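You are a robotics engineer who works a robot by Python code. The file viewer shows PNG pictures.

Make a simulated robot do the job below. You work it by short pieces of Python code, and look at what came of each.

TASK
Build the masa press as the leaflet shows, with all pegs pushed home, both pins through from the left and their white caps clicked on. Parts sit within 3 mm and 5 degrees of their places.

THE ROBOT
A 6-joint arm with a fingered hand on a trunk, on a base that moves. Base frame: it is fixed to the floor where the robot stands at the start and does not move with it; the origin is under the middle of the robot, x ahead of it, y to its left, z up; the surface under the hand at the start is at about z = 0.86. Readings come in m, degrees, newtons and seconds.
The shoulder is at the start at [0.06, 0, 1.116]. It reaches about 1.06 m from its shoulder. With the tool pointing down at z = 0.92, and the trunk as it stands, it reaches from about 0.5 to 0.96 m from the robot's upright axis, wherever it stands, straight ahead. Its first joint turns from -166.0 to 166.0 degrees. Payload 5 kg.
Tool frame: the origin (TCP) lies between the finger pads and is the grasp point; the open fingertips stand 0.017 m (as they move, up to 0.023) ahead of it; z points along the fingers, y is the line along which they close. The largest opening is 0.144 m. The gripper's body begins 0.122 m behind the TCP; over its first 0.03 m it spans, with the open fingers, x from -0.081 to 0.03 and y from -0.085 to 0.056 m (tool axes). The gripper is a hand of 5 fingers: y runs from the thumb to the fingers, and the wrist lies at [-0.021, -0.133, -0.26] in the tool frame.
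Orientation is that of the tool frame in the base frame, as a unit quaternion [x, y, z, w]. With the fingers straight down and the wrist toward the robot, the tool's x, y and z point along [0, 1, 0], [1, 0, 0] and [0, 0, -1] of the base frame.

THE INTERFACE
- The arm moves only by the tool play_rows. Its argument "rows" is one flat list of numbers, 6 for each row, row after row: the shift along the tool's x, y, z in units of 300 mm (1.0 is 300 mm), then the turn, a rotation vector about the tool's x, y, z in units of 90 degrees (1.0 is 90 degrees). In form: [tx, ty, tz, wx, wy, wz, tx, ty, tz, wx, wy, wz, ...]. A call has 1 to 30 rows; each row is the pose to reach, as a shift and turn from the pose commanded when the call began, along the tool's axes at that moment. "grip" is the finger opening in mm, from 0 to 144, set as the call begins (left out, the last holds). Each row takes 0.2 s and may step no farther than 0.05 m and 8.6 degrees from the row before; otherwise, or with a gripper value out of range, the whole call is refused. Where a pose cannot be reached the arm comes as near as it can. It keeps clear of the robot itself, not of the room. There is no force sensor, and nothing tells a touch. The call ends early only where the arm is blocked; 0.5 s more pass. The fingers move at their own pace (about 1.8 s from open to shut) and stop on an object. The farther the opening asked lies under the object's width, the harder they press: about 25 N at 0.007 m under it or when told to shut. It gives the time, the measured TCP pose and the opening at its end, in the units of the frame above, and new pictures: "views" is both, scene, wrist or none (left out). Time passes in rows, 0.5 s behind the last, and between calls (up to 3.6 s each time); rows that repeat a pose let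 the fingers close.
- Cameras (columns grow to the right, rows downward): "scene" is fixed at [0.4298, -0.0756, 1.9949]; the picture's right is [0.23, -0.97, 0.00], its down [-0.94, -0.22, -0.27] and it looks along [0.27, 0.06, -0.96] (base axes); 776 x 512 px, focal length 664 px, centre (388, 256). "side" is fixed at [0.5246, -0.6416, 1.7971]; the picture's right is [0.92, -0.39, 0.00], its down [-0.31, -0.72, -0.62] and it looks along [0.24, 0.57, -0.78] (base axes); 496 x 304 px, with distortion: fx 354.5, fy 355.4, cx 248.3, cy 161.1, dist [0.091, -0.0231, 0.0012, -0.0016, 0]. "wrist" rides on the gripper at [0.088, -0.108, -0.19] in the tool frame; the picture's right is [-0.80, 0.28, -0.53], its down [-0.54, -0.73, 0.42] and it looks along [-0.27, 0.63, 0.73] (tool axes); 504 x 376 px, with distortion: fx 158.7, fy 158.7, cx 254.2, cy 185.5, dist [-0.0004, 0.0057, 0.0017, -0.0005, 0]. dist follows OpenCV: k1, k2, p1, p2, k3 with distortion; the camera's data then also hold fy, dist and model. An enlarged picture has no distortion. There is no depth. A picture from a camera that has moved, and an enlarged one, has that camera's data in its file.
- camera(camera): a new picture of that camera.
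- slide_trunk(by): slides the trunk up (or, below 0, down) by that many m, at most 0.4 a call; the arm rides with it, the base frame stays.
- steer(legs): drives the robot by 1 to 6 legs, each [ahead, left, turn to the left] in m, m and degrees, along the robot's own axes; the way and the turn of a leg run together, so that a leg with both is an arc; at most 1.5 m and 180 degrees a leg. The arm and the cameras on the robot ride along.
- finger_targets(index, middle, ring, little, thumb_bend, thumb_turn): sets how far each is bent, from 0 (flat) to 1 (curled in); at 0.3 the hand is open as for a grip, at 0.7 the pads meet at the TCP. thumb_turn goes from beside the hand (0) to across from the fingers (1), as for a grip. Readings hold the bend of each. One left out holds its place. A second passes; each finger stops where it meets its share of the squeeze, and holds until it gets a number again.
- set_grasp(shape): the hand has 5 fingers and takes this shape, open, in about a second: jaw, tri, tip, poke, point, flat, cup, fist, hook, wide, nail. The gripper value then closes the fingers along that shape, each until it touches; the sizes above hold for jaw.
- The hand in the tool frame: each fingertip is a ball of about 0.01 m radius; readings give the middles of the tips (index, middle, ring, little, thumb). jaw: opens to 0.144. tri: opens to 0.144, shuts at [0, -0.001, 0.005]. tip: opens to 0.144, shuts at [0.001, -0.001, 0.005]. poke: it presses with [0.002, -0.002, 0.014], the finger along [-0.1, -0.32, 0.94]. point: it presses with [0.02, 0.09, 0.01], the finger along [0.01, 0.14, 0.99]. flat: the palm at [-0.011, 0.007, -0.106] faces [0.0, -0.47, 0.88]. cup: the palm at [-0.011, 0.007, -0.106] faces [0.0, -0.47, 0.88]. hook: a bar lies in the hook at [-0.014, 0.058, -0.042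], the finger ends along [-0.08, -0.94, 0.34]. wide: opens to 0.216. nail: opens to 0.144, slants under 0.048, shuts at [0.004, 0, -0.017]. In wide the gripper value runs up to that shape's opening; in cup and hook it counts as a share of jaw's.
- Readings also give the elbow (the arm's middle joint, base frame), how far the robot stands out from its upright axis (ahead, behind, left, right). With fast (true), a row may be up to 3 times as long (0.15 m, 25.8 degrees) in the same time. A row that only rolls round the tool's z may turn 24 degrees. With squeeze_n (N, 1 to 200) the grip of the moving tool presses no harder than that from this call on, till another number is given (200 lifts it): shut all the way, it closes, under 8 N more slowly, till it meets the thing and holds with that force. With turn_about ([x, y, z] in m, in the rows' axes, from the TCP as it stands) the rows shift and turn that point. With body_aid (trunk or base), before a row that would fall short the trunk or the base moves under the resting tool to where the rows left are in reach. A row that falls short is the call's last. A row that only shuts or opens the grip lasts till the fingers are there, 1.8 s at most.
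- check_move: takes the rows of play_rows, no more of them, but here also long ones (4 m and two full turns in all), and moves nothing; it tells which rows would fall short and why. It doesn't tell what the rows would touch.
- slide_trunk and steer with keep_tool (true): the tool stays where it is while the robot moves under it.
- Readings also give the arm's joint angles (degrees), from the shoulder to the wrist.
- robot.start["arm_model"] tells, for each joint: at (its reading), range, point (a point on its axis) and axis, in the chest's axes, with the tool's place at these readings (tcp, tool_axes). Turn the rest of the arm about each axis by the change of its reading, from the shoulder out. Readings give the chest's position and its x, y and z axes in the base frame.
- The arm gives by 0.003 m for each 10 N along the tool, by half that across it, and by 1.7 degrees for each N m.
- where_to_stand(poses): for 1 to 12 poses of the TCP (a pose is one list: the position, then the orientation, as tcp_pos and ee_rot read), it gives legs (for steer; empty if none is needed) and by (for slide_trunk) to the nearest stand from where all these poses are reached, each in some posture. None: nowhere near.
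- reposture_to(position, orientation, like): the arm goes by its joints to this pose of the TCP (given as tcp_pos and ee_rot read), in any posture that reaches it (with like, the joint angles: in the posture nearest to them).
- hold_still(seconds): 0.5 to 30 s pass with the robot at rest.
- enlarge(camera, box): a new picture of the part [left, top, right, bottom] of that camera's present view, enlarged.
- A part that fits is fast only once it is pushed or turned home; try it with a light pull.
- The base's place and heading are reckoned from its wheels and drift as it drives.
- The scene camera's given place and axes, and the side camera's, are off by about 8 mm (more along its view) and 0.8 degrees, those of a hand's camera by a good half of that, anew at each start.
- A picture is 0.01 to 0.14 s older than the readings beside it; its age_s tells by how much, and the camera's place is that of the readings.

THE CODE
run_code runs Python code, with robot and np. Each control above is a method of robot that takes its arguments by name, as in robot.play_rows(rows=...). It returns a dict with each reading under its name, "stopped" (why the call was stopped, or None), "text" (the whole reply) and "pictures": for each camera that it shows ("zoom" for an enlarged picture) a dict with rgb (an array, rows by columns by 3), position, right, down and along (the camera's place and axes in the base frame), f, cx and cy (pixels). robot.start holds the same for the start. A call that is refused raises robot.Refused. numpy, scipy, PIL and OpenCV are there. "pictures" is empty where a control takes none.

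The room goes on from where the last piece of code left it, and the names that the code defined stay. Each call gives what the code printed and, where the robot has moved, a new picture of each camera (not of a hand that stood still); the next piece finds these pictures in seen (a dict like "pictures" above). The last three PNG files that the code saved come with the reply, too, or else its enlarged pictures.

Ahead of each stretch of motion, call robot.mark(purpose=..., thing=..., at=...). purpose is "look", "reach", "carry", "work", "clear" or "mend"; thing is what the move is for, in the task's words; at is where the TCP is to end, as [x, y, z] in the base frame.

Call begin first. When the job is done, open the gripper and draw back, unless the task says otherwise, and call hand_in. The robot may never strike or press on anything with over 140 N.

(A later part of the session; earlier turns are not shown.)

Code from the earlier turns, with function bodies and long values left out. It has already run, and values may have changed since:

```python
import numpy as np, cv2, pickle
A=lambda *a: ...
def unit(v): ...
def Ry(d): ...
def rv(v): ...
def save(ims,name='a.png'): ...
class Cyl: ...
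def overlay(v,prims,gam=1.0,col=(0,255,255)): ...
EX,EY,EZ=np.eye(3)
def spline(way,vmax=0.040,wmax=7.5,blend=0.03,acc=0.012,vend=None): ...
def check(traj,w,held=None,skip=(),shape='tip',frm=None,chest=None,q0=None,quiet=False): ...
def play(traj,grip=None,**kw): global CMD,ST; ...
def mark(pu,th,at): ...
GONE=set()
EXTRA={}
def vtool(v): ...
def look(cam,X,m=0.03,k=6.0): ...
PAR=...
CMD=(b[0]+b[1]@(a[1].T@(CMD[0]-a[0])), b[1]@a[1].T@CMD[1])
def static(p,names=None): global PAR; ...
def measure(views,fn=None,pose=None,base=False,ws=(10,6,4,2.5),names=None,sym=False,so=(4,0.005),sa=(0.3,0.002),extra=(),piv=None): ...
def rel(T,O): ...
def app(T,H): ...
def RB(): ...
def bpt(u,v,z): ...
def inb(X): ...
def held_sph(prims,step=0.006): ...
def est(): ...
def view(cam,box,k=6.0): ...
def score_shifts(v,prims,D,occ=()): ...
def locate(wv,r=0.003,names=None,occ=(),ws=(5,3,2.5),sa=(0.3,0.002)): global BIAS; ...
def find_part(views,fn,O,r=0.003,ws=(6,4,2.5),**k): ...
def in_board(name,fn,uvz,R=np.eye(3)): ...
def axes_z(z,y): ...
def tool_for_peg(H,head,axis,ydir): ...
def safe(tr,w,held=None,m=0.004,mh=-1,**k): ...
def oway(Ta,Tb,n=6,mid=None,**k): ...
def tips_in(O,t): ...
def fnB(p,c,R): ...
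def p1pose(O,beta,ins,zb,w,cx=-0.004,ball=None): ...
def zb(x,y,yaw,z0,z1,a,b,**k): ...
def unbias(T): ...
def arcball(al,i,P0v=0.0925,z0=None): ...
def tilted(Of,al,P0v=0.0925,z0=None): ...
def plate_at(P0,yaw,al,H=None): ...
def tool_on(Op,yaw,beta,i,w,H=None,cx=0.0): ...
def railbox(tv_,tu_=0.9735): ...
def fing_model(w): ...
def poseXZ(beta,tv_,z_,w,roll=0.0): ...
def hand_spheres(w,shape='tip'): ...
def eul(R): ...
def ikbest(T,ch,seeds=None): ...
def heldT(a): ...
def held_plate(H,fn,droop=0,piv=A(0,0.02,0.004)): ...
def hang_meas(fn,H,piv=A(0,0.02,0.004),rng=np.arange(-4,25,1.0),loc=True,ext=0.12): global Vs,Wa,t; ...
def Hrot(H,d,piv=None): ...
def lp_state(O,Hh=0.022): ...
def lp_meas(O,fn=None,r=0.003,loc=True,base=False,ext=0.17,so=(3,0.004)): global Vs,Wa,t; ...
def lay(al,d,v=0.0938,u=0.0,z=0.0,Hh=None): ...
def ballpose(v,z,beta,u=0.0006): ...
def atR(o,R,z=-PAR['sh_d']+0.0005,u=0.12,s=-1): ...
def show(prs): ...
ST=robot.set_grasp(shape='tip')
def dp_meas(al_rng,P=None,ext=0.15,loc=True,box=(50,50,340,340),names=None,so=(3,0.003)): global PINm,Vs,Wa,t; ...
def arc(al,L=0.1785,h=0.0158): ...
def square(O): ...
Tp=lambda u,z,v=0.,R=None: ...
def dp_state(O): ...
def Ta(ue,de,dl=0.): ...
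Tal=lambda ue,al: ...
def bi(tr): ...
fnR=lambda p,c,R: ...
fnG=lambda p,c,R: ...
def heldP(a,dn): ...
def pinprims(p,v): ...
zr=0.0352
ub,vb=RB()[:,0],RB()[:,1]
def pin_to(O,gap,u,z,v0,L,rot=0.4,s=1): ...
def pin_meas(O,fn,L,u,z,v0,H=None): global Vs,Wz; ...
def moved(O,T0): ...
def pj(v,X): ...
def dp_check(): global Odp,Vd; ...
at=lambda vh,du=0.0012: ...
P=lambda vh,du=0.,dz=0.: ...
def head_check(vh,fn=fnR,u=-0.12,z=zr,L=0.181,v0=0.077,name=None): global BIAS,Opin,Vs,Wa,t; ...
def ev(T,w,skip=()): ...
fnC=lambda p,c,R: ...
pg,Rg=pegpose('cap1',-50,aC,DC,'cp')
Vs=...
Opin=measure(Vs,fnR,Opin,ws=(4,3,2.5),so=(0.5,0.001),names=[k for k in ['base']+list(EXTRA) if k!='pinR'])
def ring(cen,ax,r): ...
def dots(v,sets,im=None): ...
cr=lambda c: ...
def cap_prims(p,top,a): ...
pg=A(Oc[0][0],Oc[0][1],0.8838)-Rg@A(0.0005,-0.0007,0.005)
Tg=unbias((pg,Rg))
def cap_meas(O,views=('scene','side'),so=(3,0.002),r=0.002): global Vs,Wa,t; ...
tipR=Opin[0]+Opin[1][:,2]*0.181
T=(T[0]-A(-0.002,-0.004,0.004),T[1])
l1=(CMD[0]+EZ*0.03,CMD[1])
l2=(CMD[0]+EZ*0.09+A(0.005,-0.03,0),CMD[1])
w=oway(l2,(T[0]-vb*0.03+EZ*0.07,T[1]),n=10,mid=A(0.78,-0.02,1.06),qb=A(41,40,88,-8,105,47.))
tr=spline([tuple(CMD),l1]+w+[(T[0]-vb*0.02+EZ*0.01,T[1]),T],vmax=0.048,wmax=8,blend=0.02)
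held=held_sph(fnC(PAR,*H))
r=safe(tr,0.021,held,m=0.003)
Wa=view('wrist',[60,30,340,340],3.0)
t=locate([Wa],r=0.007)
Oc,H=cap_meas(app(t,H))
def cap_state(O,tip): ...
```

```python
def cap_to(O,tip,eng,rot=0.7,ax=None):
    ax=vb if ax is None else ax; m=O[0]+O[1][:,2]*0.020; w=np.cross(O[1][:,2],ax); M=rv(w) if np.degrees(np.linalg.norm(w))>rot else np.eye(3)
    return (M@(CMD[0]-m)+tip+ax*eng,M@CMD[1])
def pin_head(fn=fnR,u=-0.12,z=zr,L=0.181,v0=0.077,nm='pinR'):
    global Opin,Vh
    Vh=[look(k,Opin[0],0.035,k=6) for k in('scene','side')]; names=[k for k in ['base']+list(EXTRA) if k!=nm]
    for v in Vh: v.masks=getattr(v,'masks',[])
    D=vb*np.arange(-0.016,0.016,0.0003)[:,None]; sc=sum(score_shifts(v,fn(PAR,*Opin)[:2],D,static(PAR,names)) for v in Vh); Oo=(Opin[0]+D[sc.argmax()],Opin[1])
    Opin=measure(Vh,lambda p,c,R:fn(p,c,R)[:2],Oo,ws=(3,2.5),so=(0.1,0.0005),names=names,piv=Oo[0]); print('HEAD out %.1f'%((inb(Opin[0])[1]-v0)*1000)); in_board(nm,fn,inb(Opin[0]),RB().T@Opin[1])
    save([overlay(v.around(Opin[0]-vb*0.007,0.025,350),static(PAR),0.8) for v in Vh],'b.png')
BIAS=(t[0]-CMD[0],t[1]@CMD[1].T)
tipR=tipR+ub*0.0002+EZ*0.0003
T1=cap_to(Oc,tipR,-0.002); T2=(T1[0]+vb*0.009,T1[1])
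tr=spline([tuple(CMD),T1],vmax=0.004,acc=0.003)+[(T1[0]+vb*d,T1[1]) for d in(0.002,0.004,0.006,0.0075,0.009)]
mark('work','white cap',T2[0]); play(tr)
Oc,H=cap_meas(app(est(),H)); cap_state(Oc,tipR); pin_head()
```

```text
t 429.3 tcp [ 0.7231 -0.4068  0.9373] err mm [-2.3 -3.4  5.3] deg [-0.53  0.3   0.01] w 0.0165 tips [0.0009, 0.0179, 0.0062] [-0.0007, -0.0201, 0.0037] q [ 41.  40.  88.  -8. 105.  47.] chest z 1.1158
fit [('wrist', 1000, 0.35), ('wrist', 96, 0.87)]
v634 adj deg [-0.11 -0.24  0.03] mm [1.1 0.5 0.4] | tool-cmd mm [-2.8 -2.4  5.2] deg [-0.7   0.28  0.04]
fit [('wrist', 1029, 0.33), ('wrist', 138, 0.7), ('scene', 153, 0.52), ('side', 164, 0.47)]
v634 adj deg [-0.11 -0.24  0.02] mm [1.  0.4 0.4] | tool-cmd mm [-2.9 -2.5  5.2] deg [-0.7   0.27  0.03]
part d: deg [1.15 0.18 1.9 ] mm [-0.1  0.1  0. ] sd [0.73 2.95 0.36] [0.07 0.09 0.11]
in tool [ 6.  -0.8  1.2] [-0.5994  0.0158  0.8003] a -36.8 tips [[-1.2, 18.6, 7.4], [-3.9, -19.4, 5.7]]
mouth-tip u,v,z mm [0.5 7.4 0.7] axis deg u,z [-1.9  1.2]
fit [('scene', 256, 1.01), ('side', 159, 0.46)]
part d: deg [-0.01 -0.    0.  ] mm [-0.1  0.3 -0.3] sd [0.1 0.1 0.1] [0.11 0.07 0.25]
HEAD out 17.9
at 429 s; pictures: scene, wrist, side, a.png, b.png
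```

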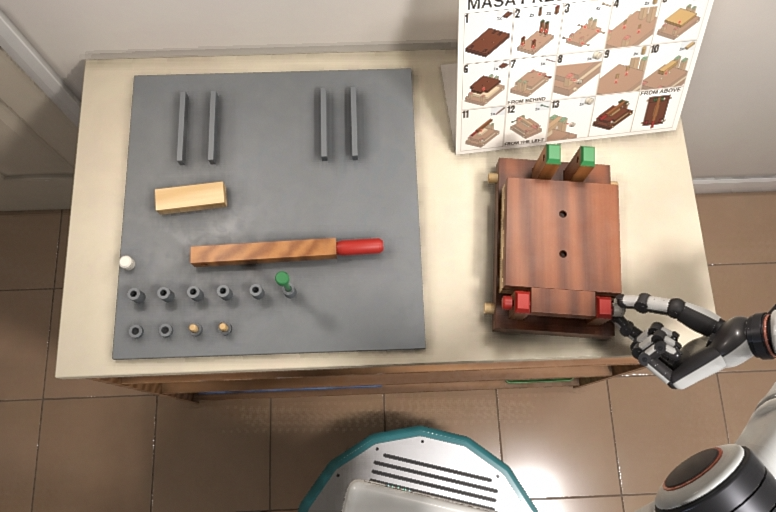

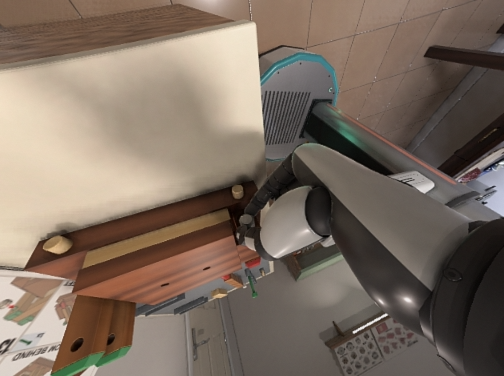

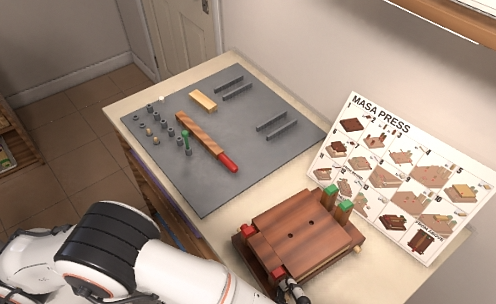

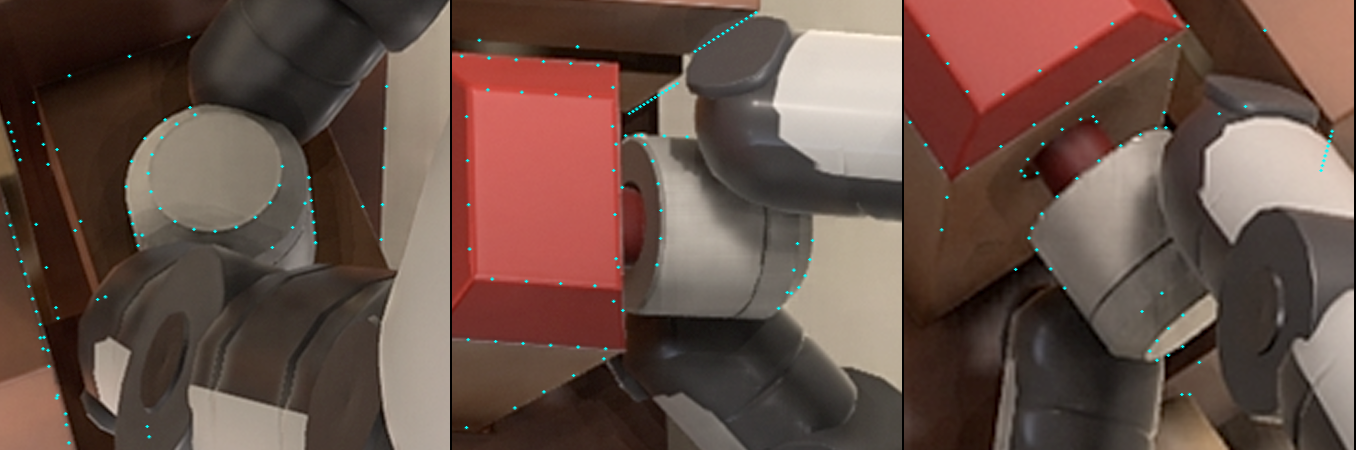

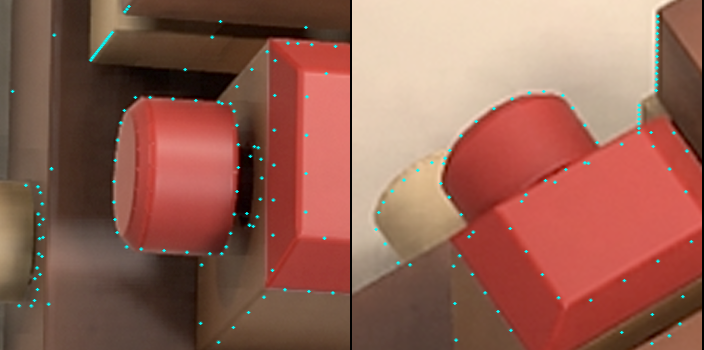

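```python
c=bpt(-0.119,-0.083,0.035)
Vz=[look(k,c,0.025,k=6) for k in('scene','side')]
ims=[]
for v in Vz:
    vv=v.around(c,0.014,700); im=(255*(vv.rgb/255.)**0.7).astype(np.uint8).copy(); ims.append(im)
save(ims,'a.png')
m=Oc[0]+Oc[1][:,2]*0.020; print(inb(m),inb(Oc[0]))
ims=[]
for v in Vz:
    vv=v.around(c,0.014,700); im=(255*(vv.rgb/255.)**0.7).astype(np.uint8).copy()
    ims.append(dots(vv,[(ring(m,Oc[1][:,2],0.011),(0,255,255)),(ring(m,Oc[1][:,2],0.0055),(0,255,0)),(ring(bpt(-0.1192,-0.077,0.0345),vb,0.005),(255,255,0)),(ring(bpt(-0.1192,-0.083,0.0345),vb,0.005),(255,255,0)),(ring(bpt(-0.12,-0.077,0.0352),vb,0.00575),(255,0,255))],im))
save(ims,'b.png')
```

```text
[-0.1185 -0.0835  0.035 ] [-0.1178 -0.1035  0.0346]
at 429 s; pictures: a.png, b.png
```

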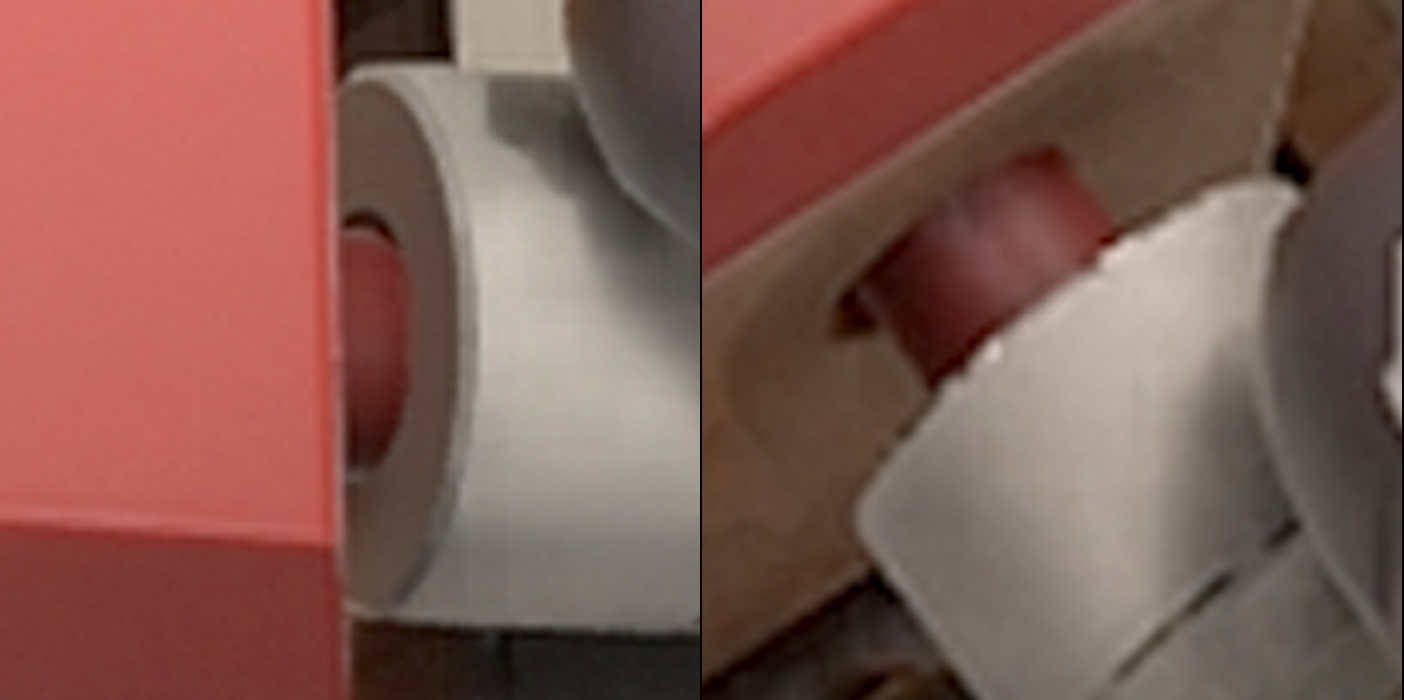

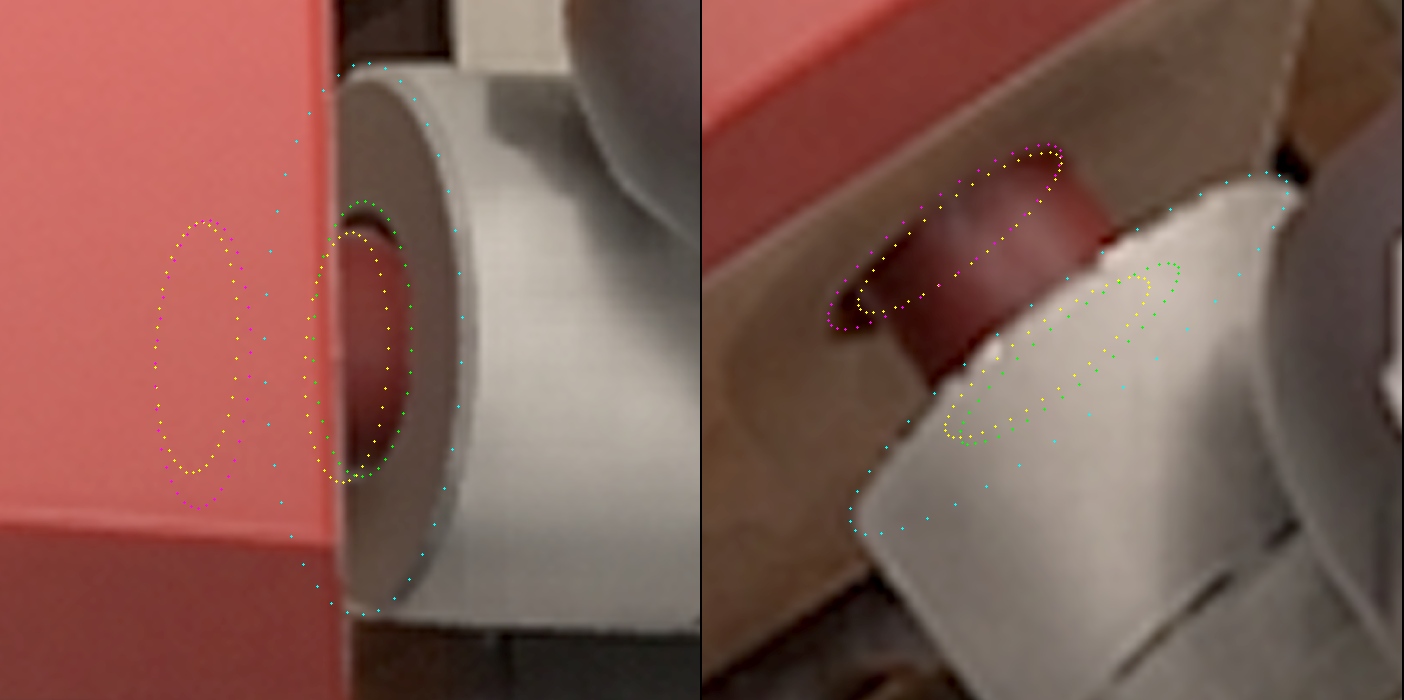

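```python
def cap_zoom(c,sets=()):
    global Vz
    Vz=[look(k,c,0.025,k=6) for k in('scene','side')]; ims=[]
    for v in Vz:
        vv=v.around(c,0.014,600); ims.append(dots(vv,sets,(255*(vv.rgb/255.)**0.7).astype(np.uint8).copy()))
    save(ims,'c.png')
m=Oc[0]+Oc[1][:,2]*0.020; w=np.cross(Oc[1][:,2],vb); M=rv(w*0.8)
T=(M@(CMD[0]-m)+m-ub*0.00065-EZ*0.0001,M@CMD[1]); mark('mend','white cap',T[0]); play([T])
Oc,H=cap_meas(app(est(),H)); m=Oc[0]+Oc[1][:,2]*0.020; print('mouth',np.round(inb(m)*1000,2)); cap_state(Oc,tipR); pin_head(); cap_zoom(c)
```

```text
t 429.9 tcp [ 0.7227 -0.4065  0.9374] err mm [-1.6 -2.9  5.3] deg [-0.65  0.25  0.05] w 0.0165 tips [0.0009, 0.0179, 0.0062] [0.0015, -0.0204, 0.0044] q [ 41.  38.  90.  -6. 103.  49.] chest z 1.1157
fit [('wrist', 1016, 0.35), ('wrist', 108, 0.82)]
v642 adj deg [-0.02 -0.13 -0.04] mm [-0.  -0.1  0.7] | tool-cmd mm [-2.8 -2.5  5.9] deg [-0.72  0.15 -0.  ]
fit [('wrist', 1045, 0.32), ('wrist', 140, 0.58), ('scene', 162, 0.51), ('side', 174, 0.51)]
v642 adj deg [-0.01 -0.14 -0.04] mm [-0.  -0.1  0.6] | tool-cmd mm [-2.8 -2.5  5.8] deg [-0.71  0.14 -0.  ]
part d: deg [-1.   -0.16 -1.79] mm [ 0.1  0.1 -0.2] sd [0.67 2.96 0.36] [0.08 0.1  0.09]
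in tool [ 6.  -0.9  0.9] [-0.5714  0.011   0.8206] a -34.8 tips [[-1.2, 18.7, 7.4], [-1.7, -19.6, 5.2]]
mouth [-118.51  -83.87   35.37]
mouth-tip u,v,z mm [0.5 7.  1.1] axis deg u,z [ 1.4 -0.8]
fit [('scene', 254, 1.05), ('side', 160, 0.5)]
part d: deg [-0.01 -0.    0.  ] mm [ 0.1 -0.  -0.4] sd [0.1 0.1 0.1] [0.11 0.07 0.25]
HEAD out 18.3
at 430 s; pictures: scene, wrist, side, a.png, b.png, c.png
```

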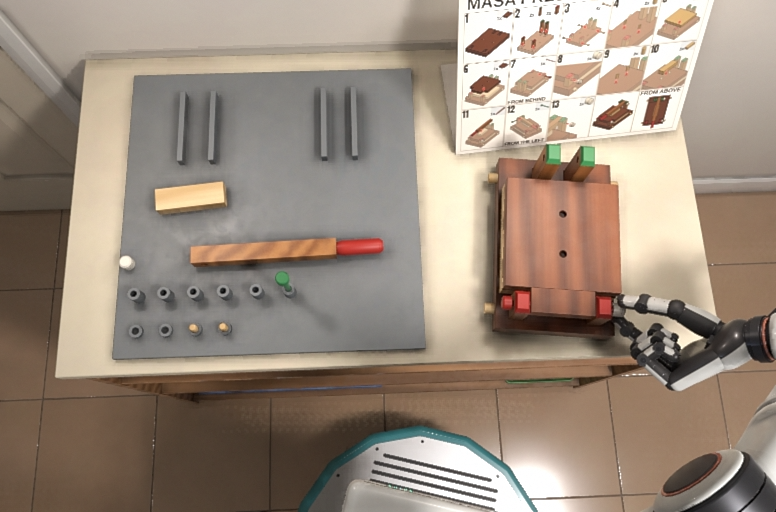

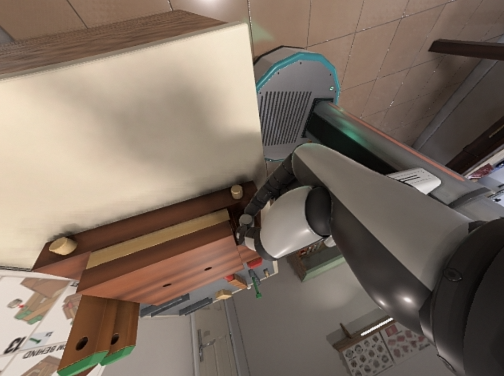

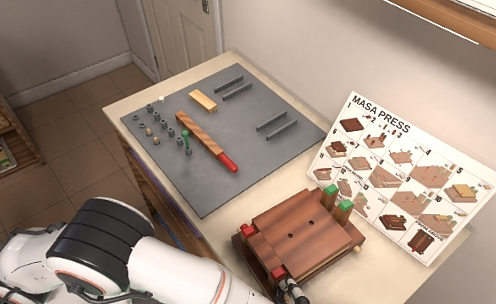

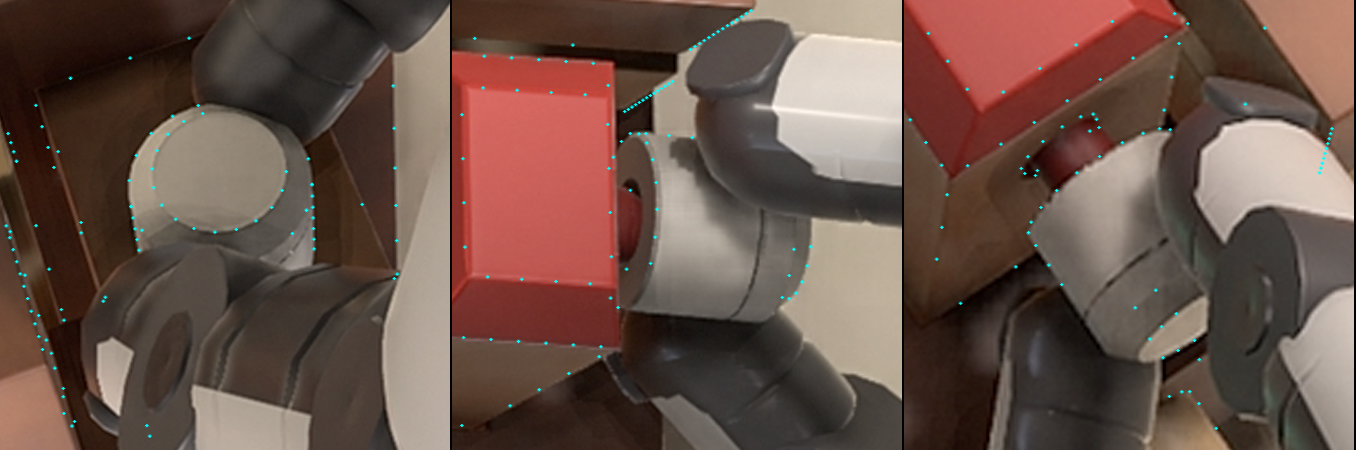

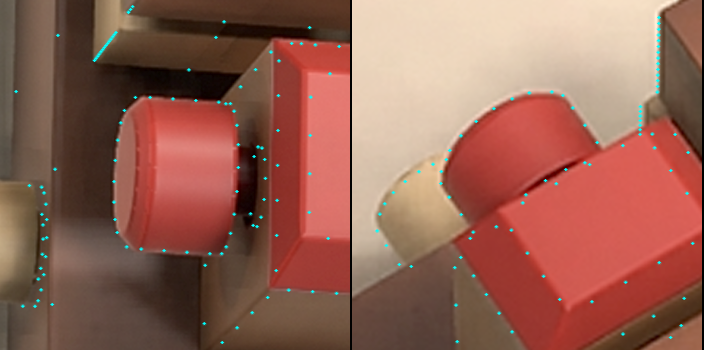

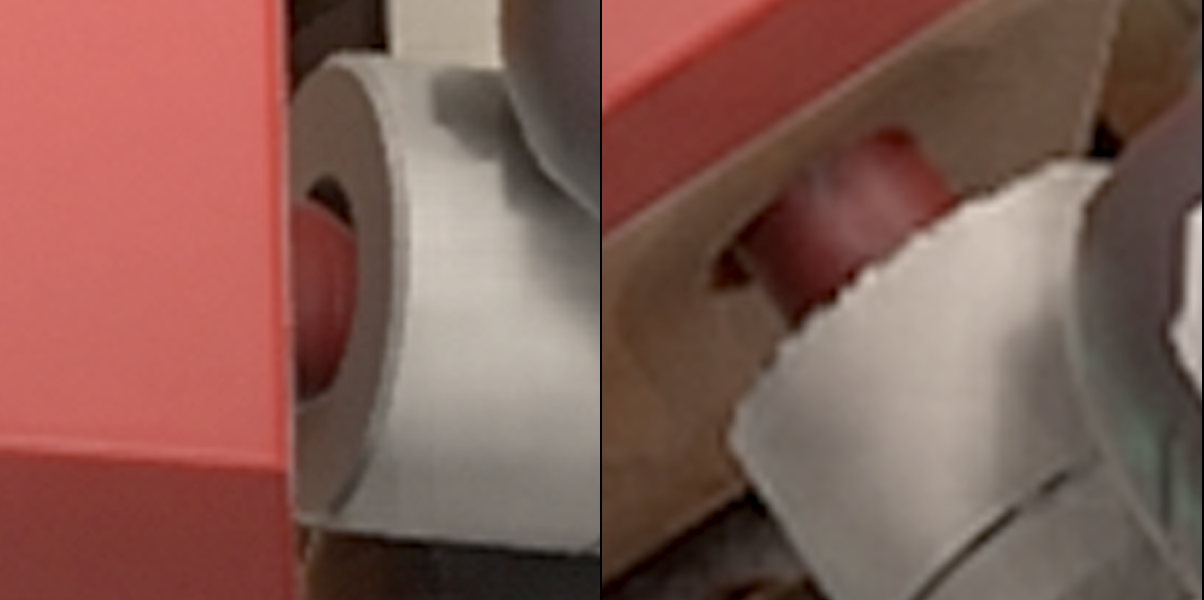

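```python
BIAS=(t[0]-CMD[0],t[1]@CMD[1].T); BIAS0=BIAS
rh=-t[1][:,1]; rh=unit(rh-vb*(rh@vb)); kk=np.cross(rh,vb); print(np.round(RB().T@rh,2),np.round(RB().T@kk,2))
def tip_now(u=-0.1193,z=0.0347,L=0.181): return bpt(u,inb(Opin[0])[1]-L,z)
def hook_state(O,tip):
    m=O[0]+O[1][:,2]*0.020-tip; a=O[1][:,2]; th_=-np.degrees(np.arctan2(a@rh,a@vb))
    print('mouth: depth %.2f radial %.2f side %.2f | tilt %.1f side tilt %.1f | lead depth %.2f'%(m@vb*1e3,m@rh*1e3,m@kk*1e3,th_,np.degrees(a@kk),m@vb*1e3+5.15*np.sin(np.radians(th_))))
def hook_to(O,tip,depth,rad,tilt,side=0.):
    ax=vb*np.cos(np.radians(tilt))-rh*np.sin(np.radians(tilt)); m=O[0]+O[1][:,2]*0.020; w=np.cross(O[1][:,2],ax); M=rv(unit(w)*np.arcsin(np.linalg.norm(w)))
    return (M@(CMD[0]-m)+tip+vb*depth+rh*rad+kk*side,M@CMD[1])
tp=tip_now(); hook_state(Oc,tp)
way=[hook_to(Oc,tp,d,0.0008,a) for d,a in((0.0005,3),(0.0003,8),(0.0006,13),(0.001,16))]
r=check(bi(way),0.021,held_sph(fnC(PAR,*H)))
mark('mend','white cap',way[-1][0]); play(way)
Oc,H=cap_meas(app(est(),H)); pin_head(); tp=tip_now(); hook_state(Oc,tp); cap_zoom(c)
```

```text
[0.6 0.  0.8] [-0.8 -0.   0.6]
mouth: depth 1.80 radial 1.01 side -0.23 | tilt -0.2 side tilt -1.6 | lead depth 1.78
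rows 4 | hand [('dpB', 4, 0), ('base', 4, 0), ('postRR', 8, 3), ('pinR', 9, 0)] | held [('pinR', -5, 0), ('postRR', 4, 0), ('lpB', 11, 0), ('dpB', 12, 0)] | ik bad [] | q end [ 36.  34.  90. -14.  97.  50.] max dq [2. 2. 1. 2. 2. 1.] min|q5| 97.0
t 431.0 tcp [ 0.7261 -0.4061  0.9399] err mm [-1.  -1.8  4.6] deg [-0.34  0.27  0.15] w 0.0165 tips [0.0009, 0.0179, 0.0062] [0.0015, -0.0204, 0.0044] q [ 36.  35.  90. -14.  97.  50.] chest z 1.1158
fit [('wrist', 801, 0.59), ('wrist', 110, 0.78)]
v650 adj deg [ 0.4   0.14 -0.28] mm [ 0.5  0.6 -0. ] | tool-cmd mm [-2.3 -1.9  5.8] deg [-0.32  0.28 -0.28]
fit [('wrist', 847, 0.31), ('wrist', 137, 0.42), ('scene', 167, 0.64), ('side', 20, 0.54)]
v650 adj deg [ 0.54  0.11 -0.28] mm [ 0.4  0.6 -0.3] | tool-cmd mm [-2.4 -1.9  5.5] deg [-0.18  0.25 -0.28]
part d: deg [ 1.77  0.46 -0.63] mm [0.5 0.  0.1] sd [1.05 2.78 0.68] [0.07 0.08 0.1 ]
in tool [ 6.  -0.9  1. ] [-0.5787 -0.0104  0.8155] a -35.4 tips [[-1.2, 18.8, 7.0], [-1.8, -19.5, 5.6]]
fit [('scene', 250, 0.78), ('side', 116, 0.43)]
part d: deg [-0. -0.  0.] mm [0.  0.1 0. ] sd [0.1 0.1 0.1] [0.11 0.07 0.25]
HEAD out 18.3
mouth: depth 1.06 radial 0.87 side -0.35 | tilt 14.2 side tilt 0.7 | lead depth 2.32
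at 431 s; pictures: scene, wrist, side, a.png, b.png, c.png
```

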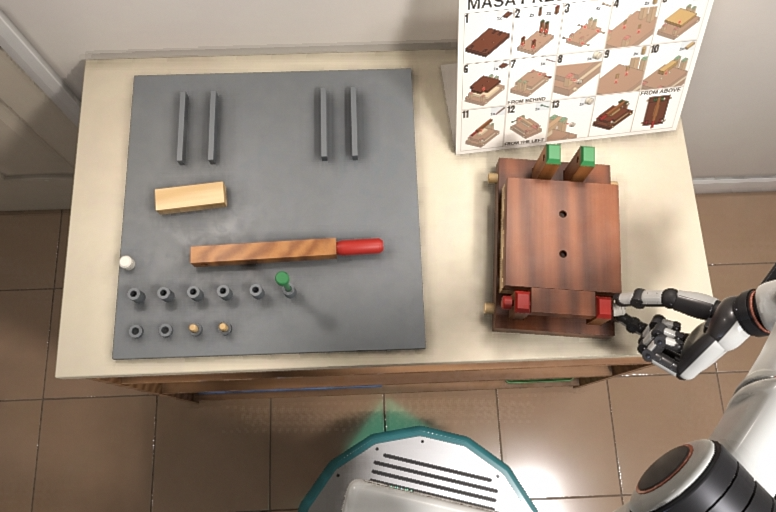

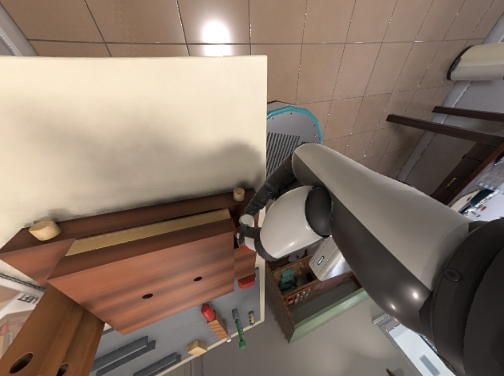

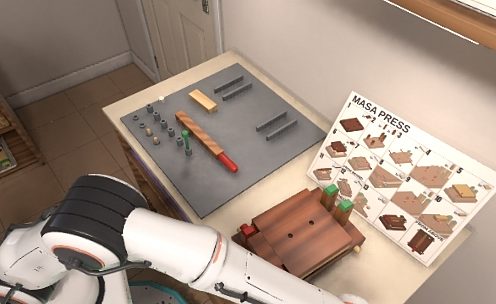

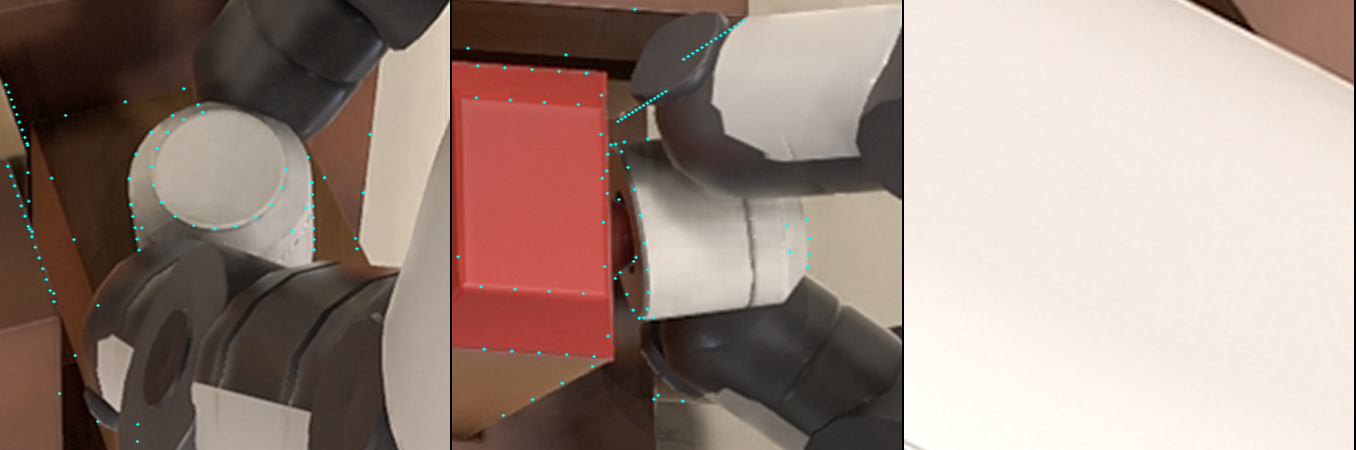

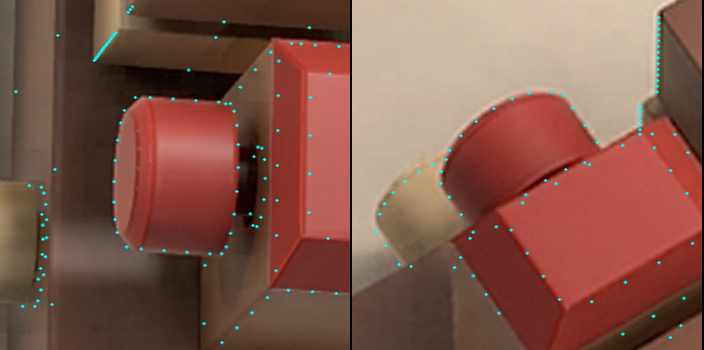

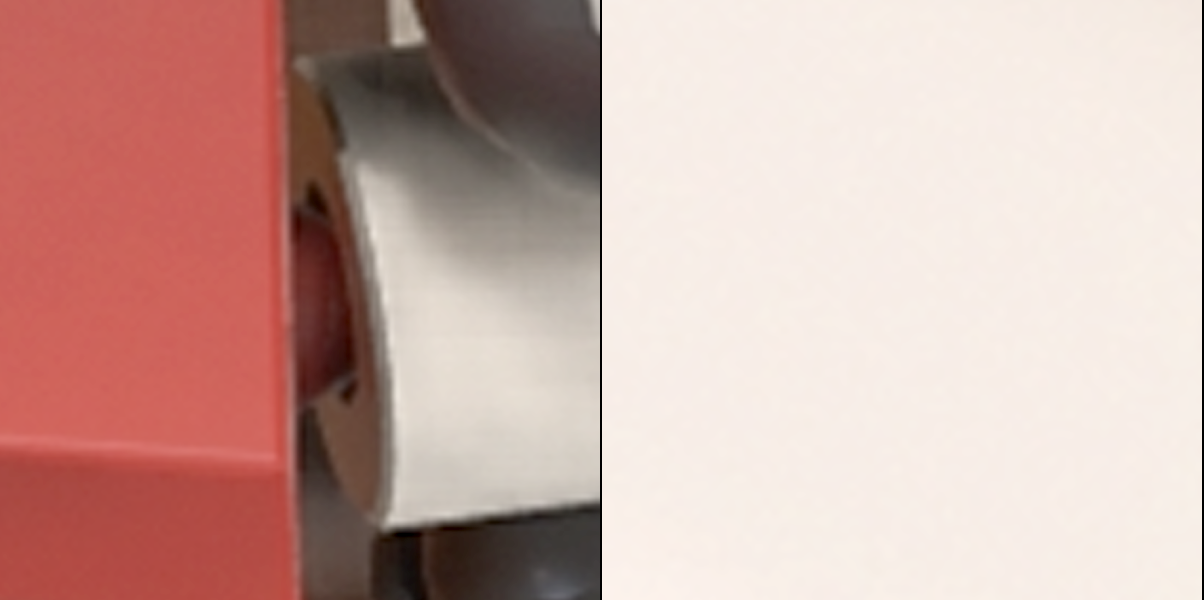

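```python
BIAS=(t[0]-CMD[0],t[1]@CMD[1].T)
T=(CMD[0]+vb*0.0020+kk*0.0003+rh*0.00005,CMD[1]); mark('work','white cap',T[0]); play([((CMD[0]+T[0])/2,T[1]),T])
Oc,H=cap_meas(app(est(),H),views=('scene',)); pin_head(); tp=tip_now(); hook_state(Oc,tp); cap_zoom(c)
```

```text
t 431.7 tcp [ 0.7259 -0.4049  0.9402] err mm [-0.7 -2.5  4.6] deg [-0.44  0.36  0.07] w 0.0149 tips [0.0008, 0.0187, 0.0073] [0.0006, -0.0193, 0.004] q [ 36.  34.  90. -14.  97.  50.] chest z 1.1158
fit [('wrist', 798, 0.32), ('wrist', 102, 0.63)]
v658 adj deg [-0.32  0.03  0.26] mm [ 0.2 -0.7 -0.2] | tool-cmd mm [-2.2 -2.6  5.4] deg [-0.5   0.28 -0.02]
fit [('wrist', 829, 0.31), ('wrist', 135, 0.46), ('scene', 153, 0.68)]
v658 adj deg [-0.32  0.04  0.26] mm [ 0.2 -0.7 -0.1] | tool-cmd mm [-2.2 -2.6  5.4] deg [-0.5   0.29 -0.02]
part d: deg [ 2.06  0.31 -1.77] mm [ 0.2 -0.2 -0.4] sd [1.08 2.82 0.63] [0.09 0.11 0.12]
in tool [5.8 0.8 1.7] [-0.5753 -0.065   0.8154] a -35.2 tips [[-0.9, 18.4, 6.2], [-2.9, -19.7, 6.1]]
fit [('scene', 253, 0.87), ('side', 114, 0.43)]
part d: deg [-0. -0. -0.] mm [-0.1  0.1 -0. ] sd [0.1 0.1 0.1] [0.11 0.07 0.25]
HEAD out 18.3
mouth: depth 2.86 radial 0.07 side -0.49 | tilt 11.4 side tilt 0.6 | lead depth 3.88
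at 432 s; pictures: scene, wrist, side, a.png, b.png, c.png
```

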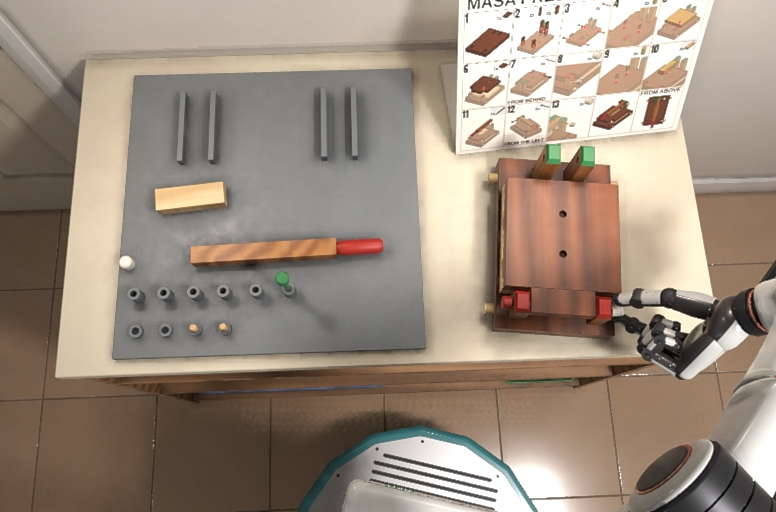

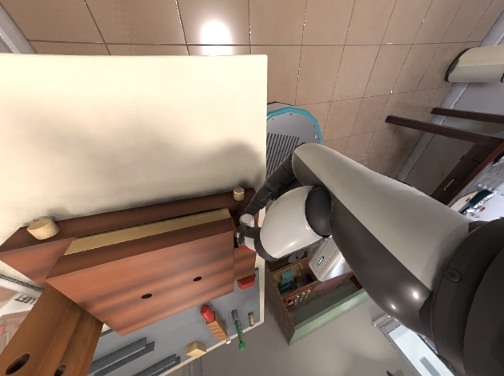

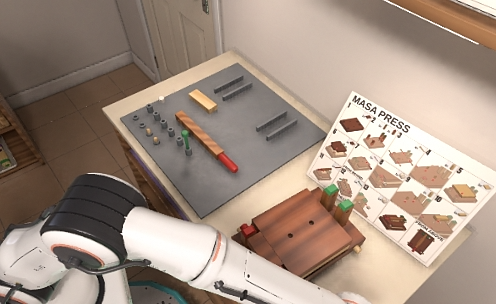

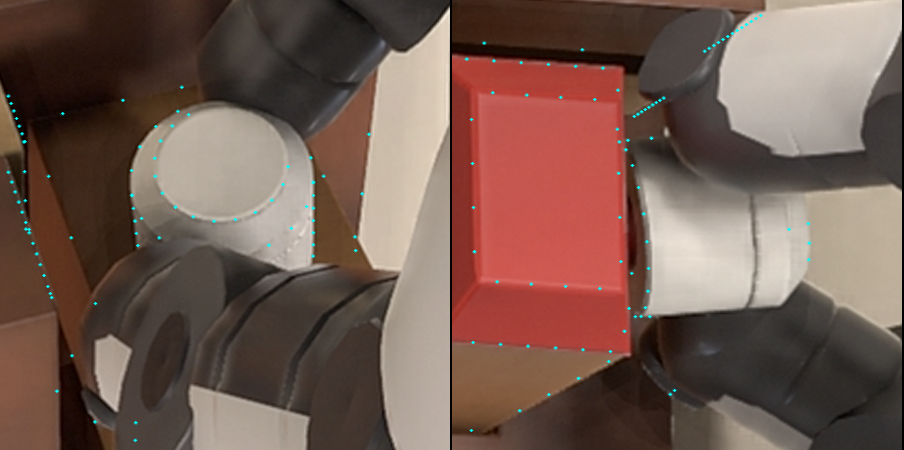

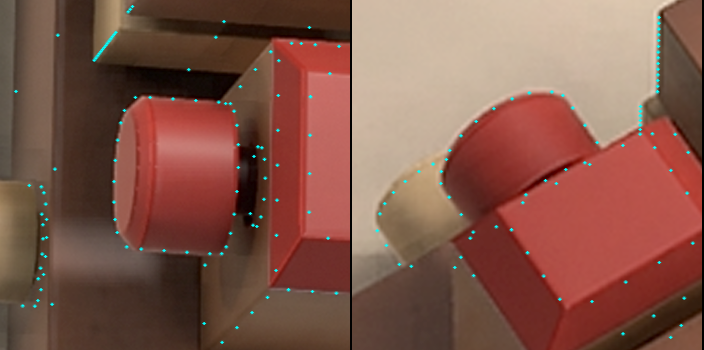

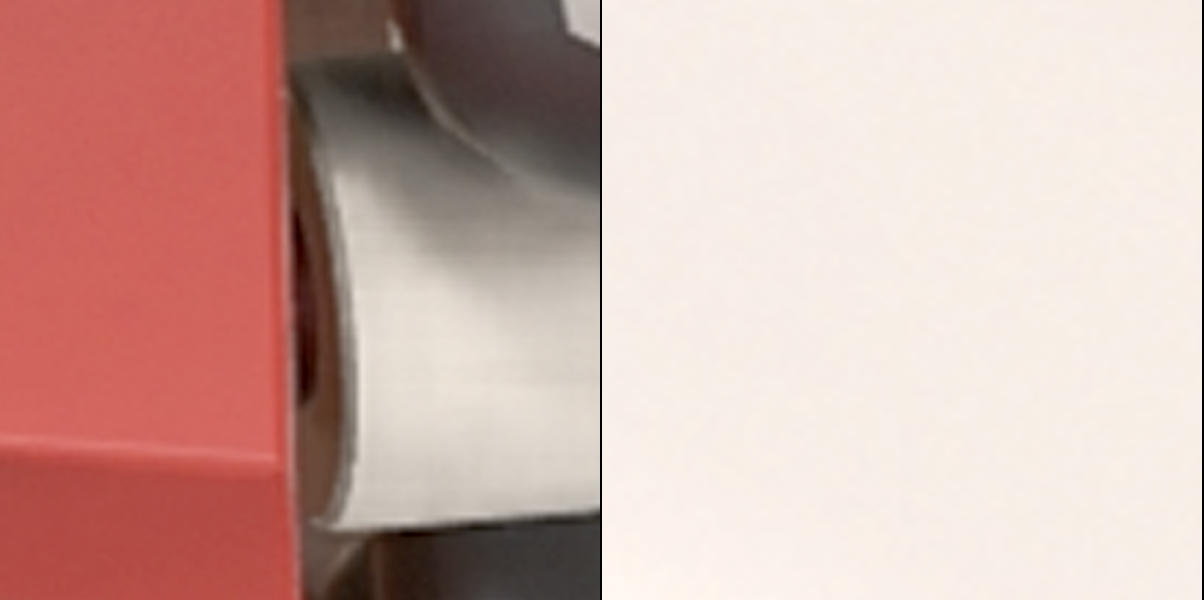

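```python
BIAS=(t[0]-CMD[0],t[1]@CMD[1].T)
piv=tp+vb*0.0036+rh*0.005; p0,R0=CMD[0].copy(),CMD[1].copy()
def sw(a,ld,adv): M=rv(-kk*np.radians(a)); return (M@(p0-piv)+piv-rh*ld+vb*adv+kk*0.0002,M@R0)
way=[sw(0,0.0006,0.0001),sw(1,0.0011,0.0002),sw(4,0.0012,0.0004),sw(8,0.0012,0.0007),sw(11.5,0.0012,0.001)]
r=check(bi(way),0.021)
mark('work','white cap',way[-1][0]); play(way)
Oc,H=cap_meas(app(est(),H)); pin_head(); tp=tip_now(); hook_state(Oc,tp); cap_zoom(c)
```

```text
rows 5 | hand [('dpB', 3, 0), ('postRR', 4, 0), ('pinR', 8, 0), ('base', 8, 4)] | held [] | ik bad [] | q end [ 40.  38.  90.  -9. 102.  48.] max dq [1. 1. 1. 2. 2. 1.] min|q5| 97.0
t 433.2 tcp [ 0.7228 -0.4032  0.9371] err mm [-0.7 -2.3  4.9] deg [-0.44  0.41 -0.03] w 0.0169 tips [0.0023, 0.0177, 0.0054] [0.0013, -0.0201, 0.0035] q [ 40.  38.  90.  -9. 102.  48.] chest z 1.1158
fit [('wrist', 995, 0.33), ('wrist', 95, 1.01)]
v665 adj deg [ 0.   -0.01 -0.19] mm [-0.8  0.2 -0.4] | tool-cmd mm [-3.  -2.4  5. ] deg [-0.5   0.28 -0.21]
fit [('wrist', 1028, 0.31), ('wrist', 132, 0.53), ('scene', 144, 0.47), ('side', 112, 0.6)]
v665 adj deg [ 0.   -0.01 -0.19] mm [-0.8  0.2 -0.4] | tool-cmd mm [-3.  -2.4  5. ] deg [-0.5   0.28 -0.21]
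part d: deg [-1.13 -0.19 -0.4 ] mm [ 0.1 -0.1 -0.1] sd [0.77 2.96 0.38] [0.07 0.12 0.1 ]
in tool [ 5.8 -0.1  1.6] [-0.5634 -0.0515  0.8246] a -34.3 tips [[-0.8, 18.0, 4.2], [-2.7, -19.8, 5.1]]
fit [('scene', 255, 0.97), ('side', 161, 0.43)]
part d: deg [ 0.01  0.   -0.  ] mm [0.  0.2 0.1] sd [0.1 0.1 0.1] [0.11 0.07 0.25]
HEAD out 18.4
mouth: depth 5.54 radial -0.83 side -0.26 | tilt 0.6 side tilt -0.5 | lead depth 5.60
at 433 s; pictures: scene, wrist, side, a.png, b.png, c.png
```

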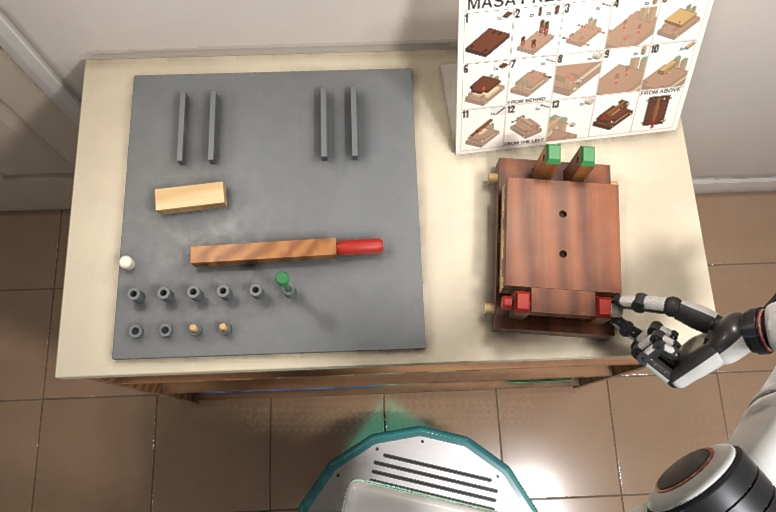

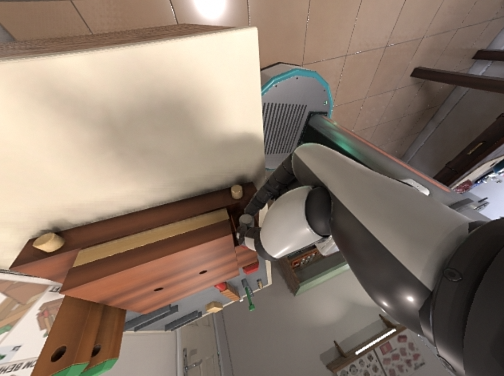

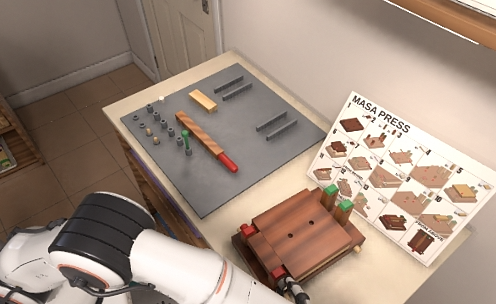

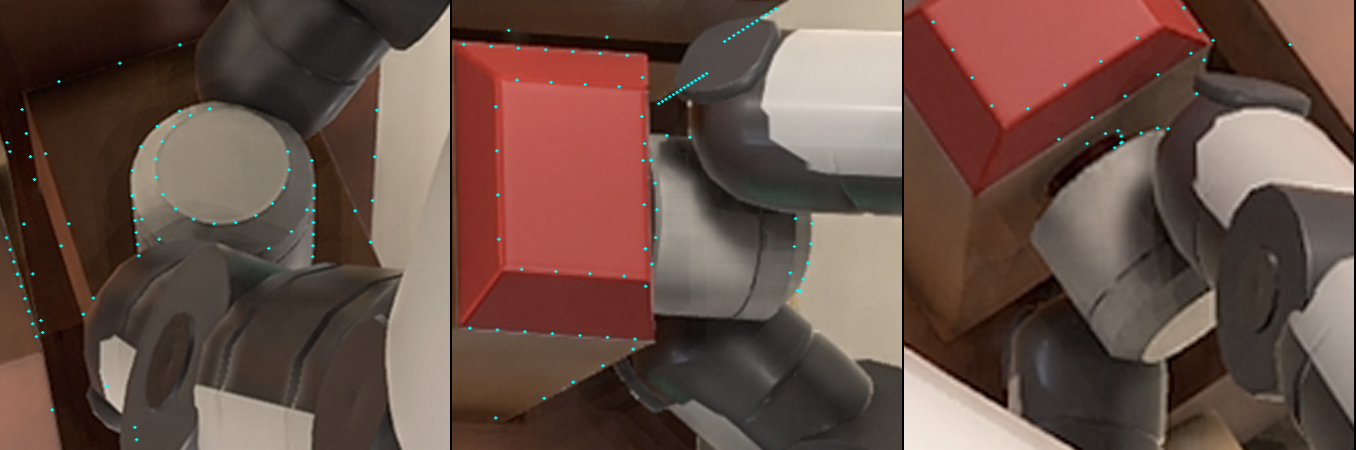

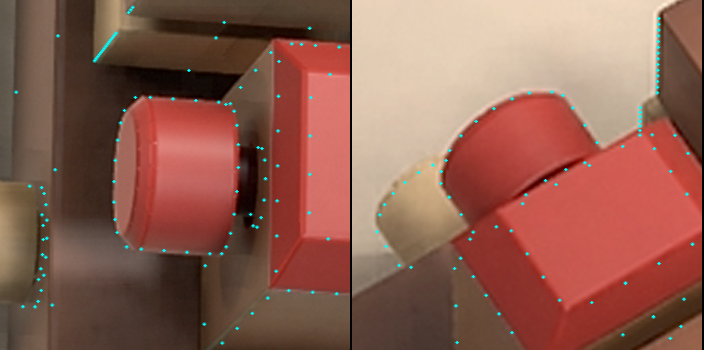

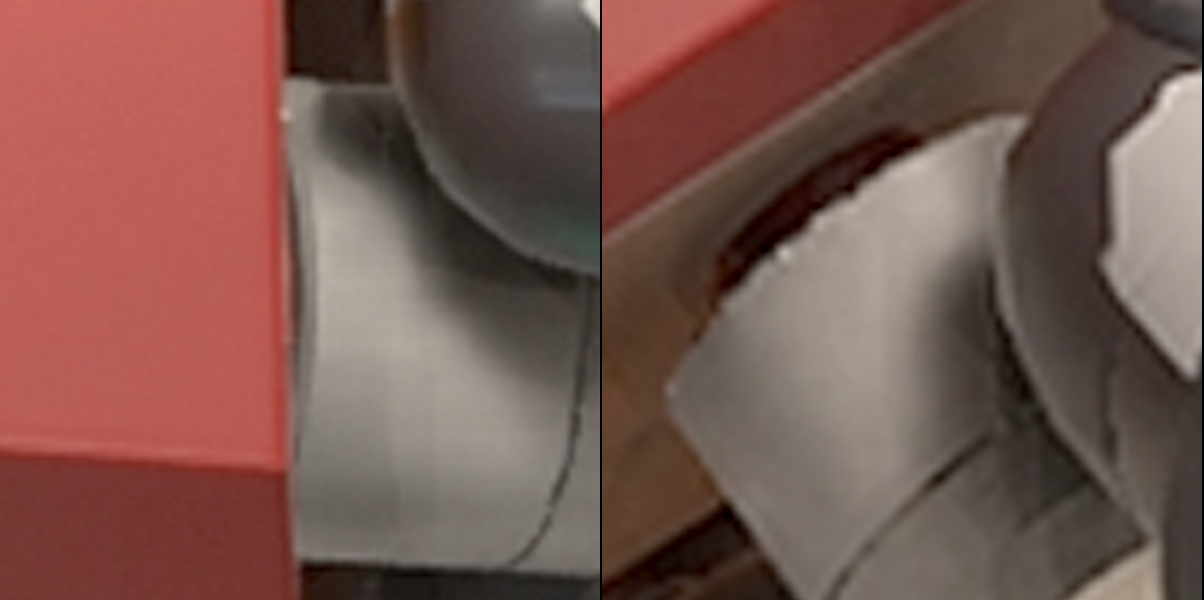

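```python
BIAS=(t[0]-CMD[0],t[1]@CMD[1].T); p0=CMD[0].copy()
way=[(p0+vb*d,CMD[1]) for d in(0.001,0.002,0.0028)]
mark('work','white cap',way[-1][0]); play(way)
Oc,H=cap_meas(app(est(),H)); pin_head(); tp=tip_now(); hook_state(Oc,tp); print('mouth',np.round(inb(Oc[0]+Oc[1][:,2]*0.02)*1000,2)); cap_zoom(c)
```

```text
t 434.1 tcp [ 0.7211 -0.402   0.9364] err mm [-2.  -3.9  4.2] deg [-0.39  0.29 -0.1 ] w 0.0151 tips [0.0023, 0.0177, 0.0054] [0.0002, -0.0196, 0.0039] q [ 40.  37.  90.  -9. 102.  48.] chest z 1.1158
fit [('wrist', 998, 0.32), ('wrist', 93, 0.99)]
v673 adj deg [-0.05 -0.01  0.09] mm [ 0.3 -0.7  0.2] | tool-cmd mm [-2.7 -3.1  5.2] deg [-0.54  0.27 -0.12]
fit [('wrist', 1026, 0.3), ('wrist', 126, 0.66), ('scene', 136, 0.41), ('side', 104, 0.55)]
v673 adj deg [-0.04 -0.01  0.09] mm [ 0.3 -0.7  0.2] | tool-cmd mm [-2.7 -3.1  5.2] deg [-0.54  0.27 -0.12]
part d: deg [ 0.18  0.03 -0.24] mm [ 0.1 -0.1 -0.2] sd [0.9  2.96 0.47] [0.08 0.13 0.12]
in tool [5.7 0.  1.6] [-0.5615 -0.0581  0.8255] a -34.2 tips [[-0.6, 17.9, 4.0], [-3.2, -19.3, 6.1]]
fit [('scene', 256, 1.0), ('side', 162, 0.47)]
part d: deg [ 0.  0. -0.] mm [-0.  -0.1  0. ] sd [0.1 0.1 0.1] [0.11 0.07 0.25]
HEAD out 18.5
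mouth: depth 7.52 radial -0.63 side -0.18 | tilt 0.3 side tilt -0.6 | lead depth 7.55
mouth [-119.54  -78.03   34.09]
at 434 s; pictures: scene, wrist, side, a.png, b.png, c.png
```

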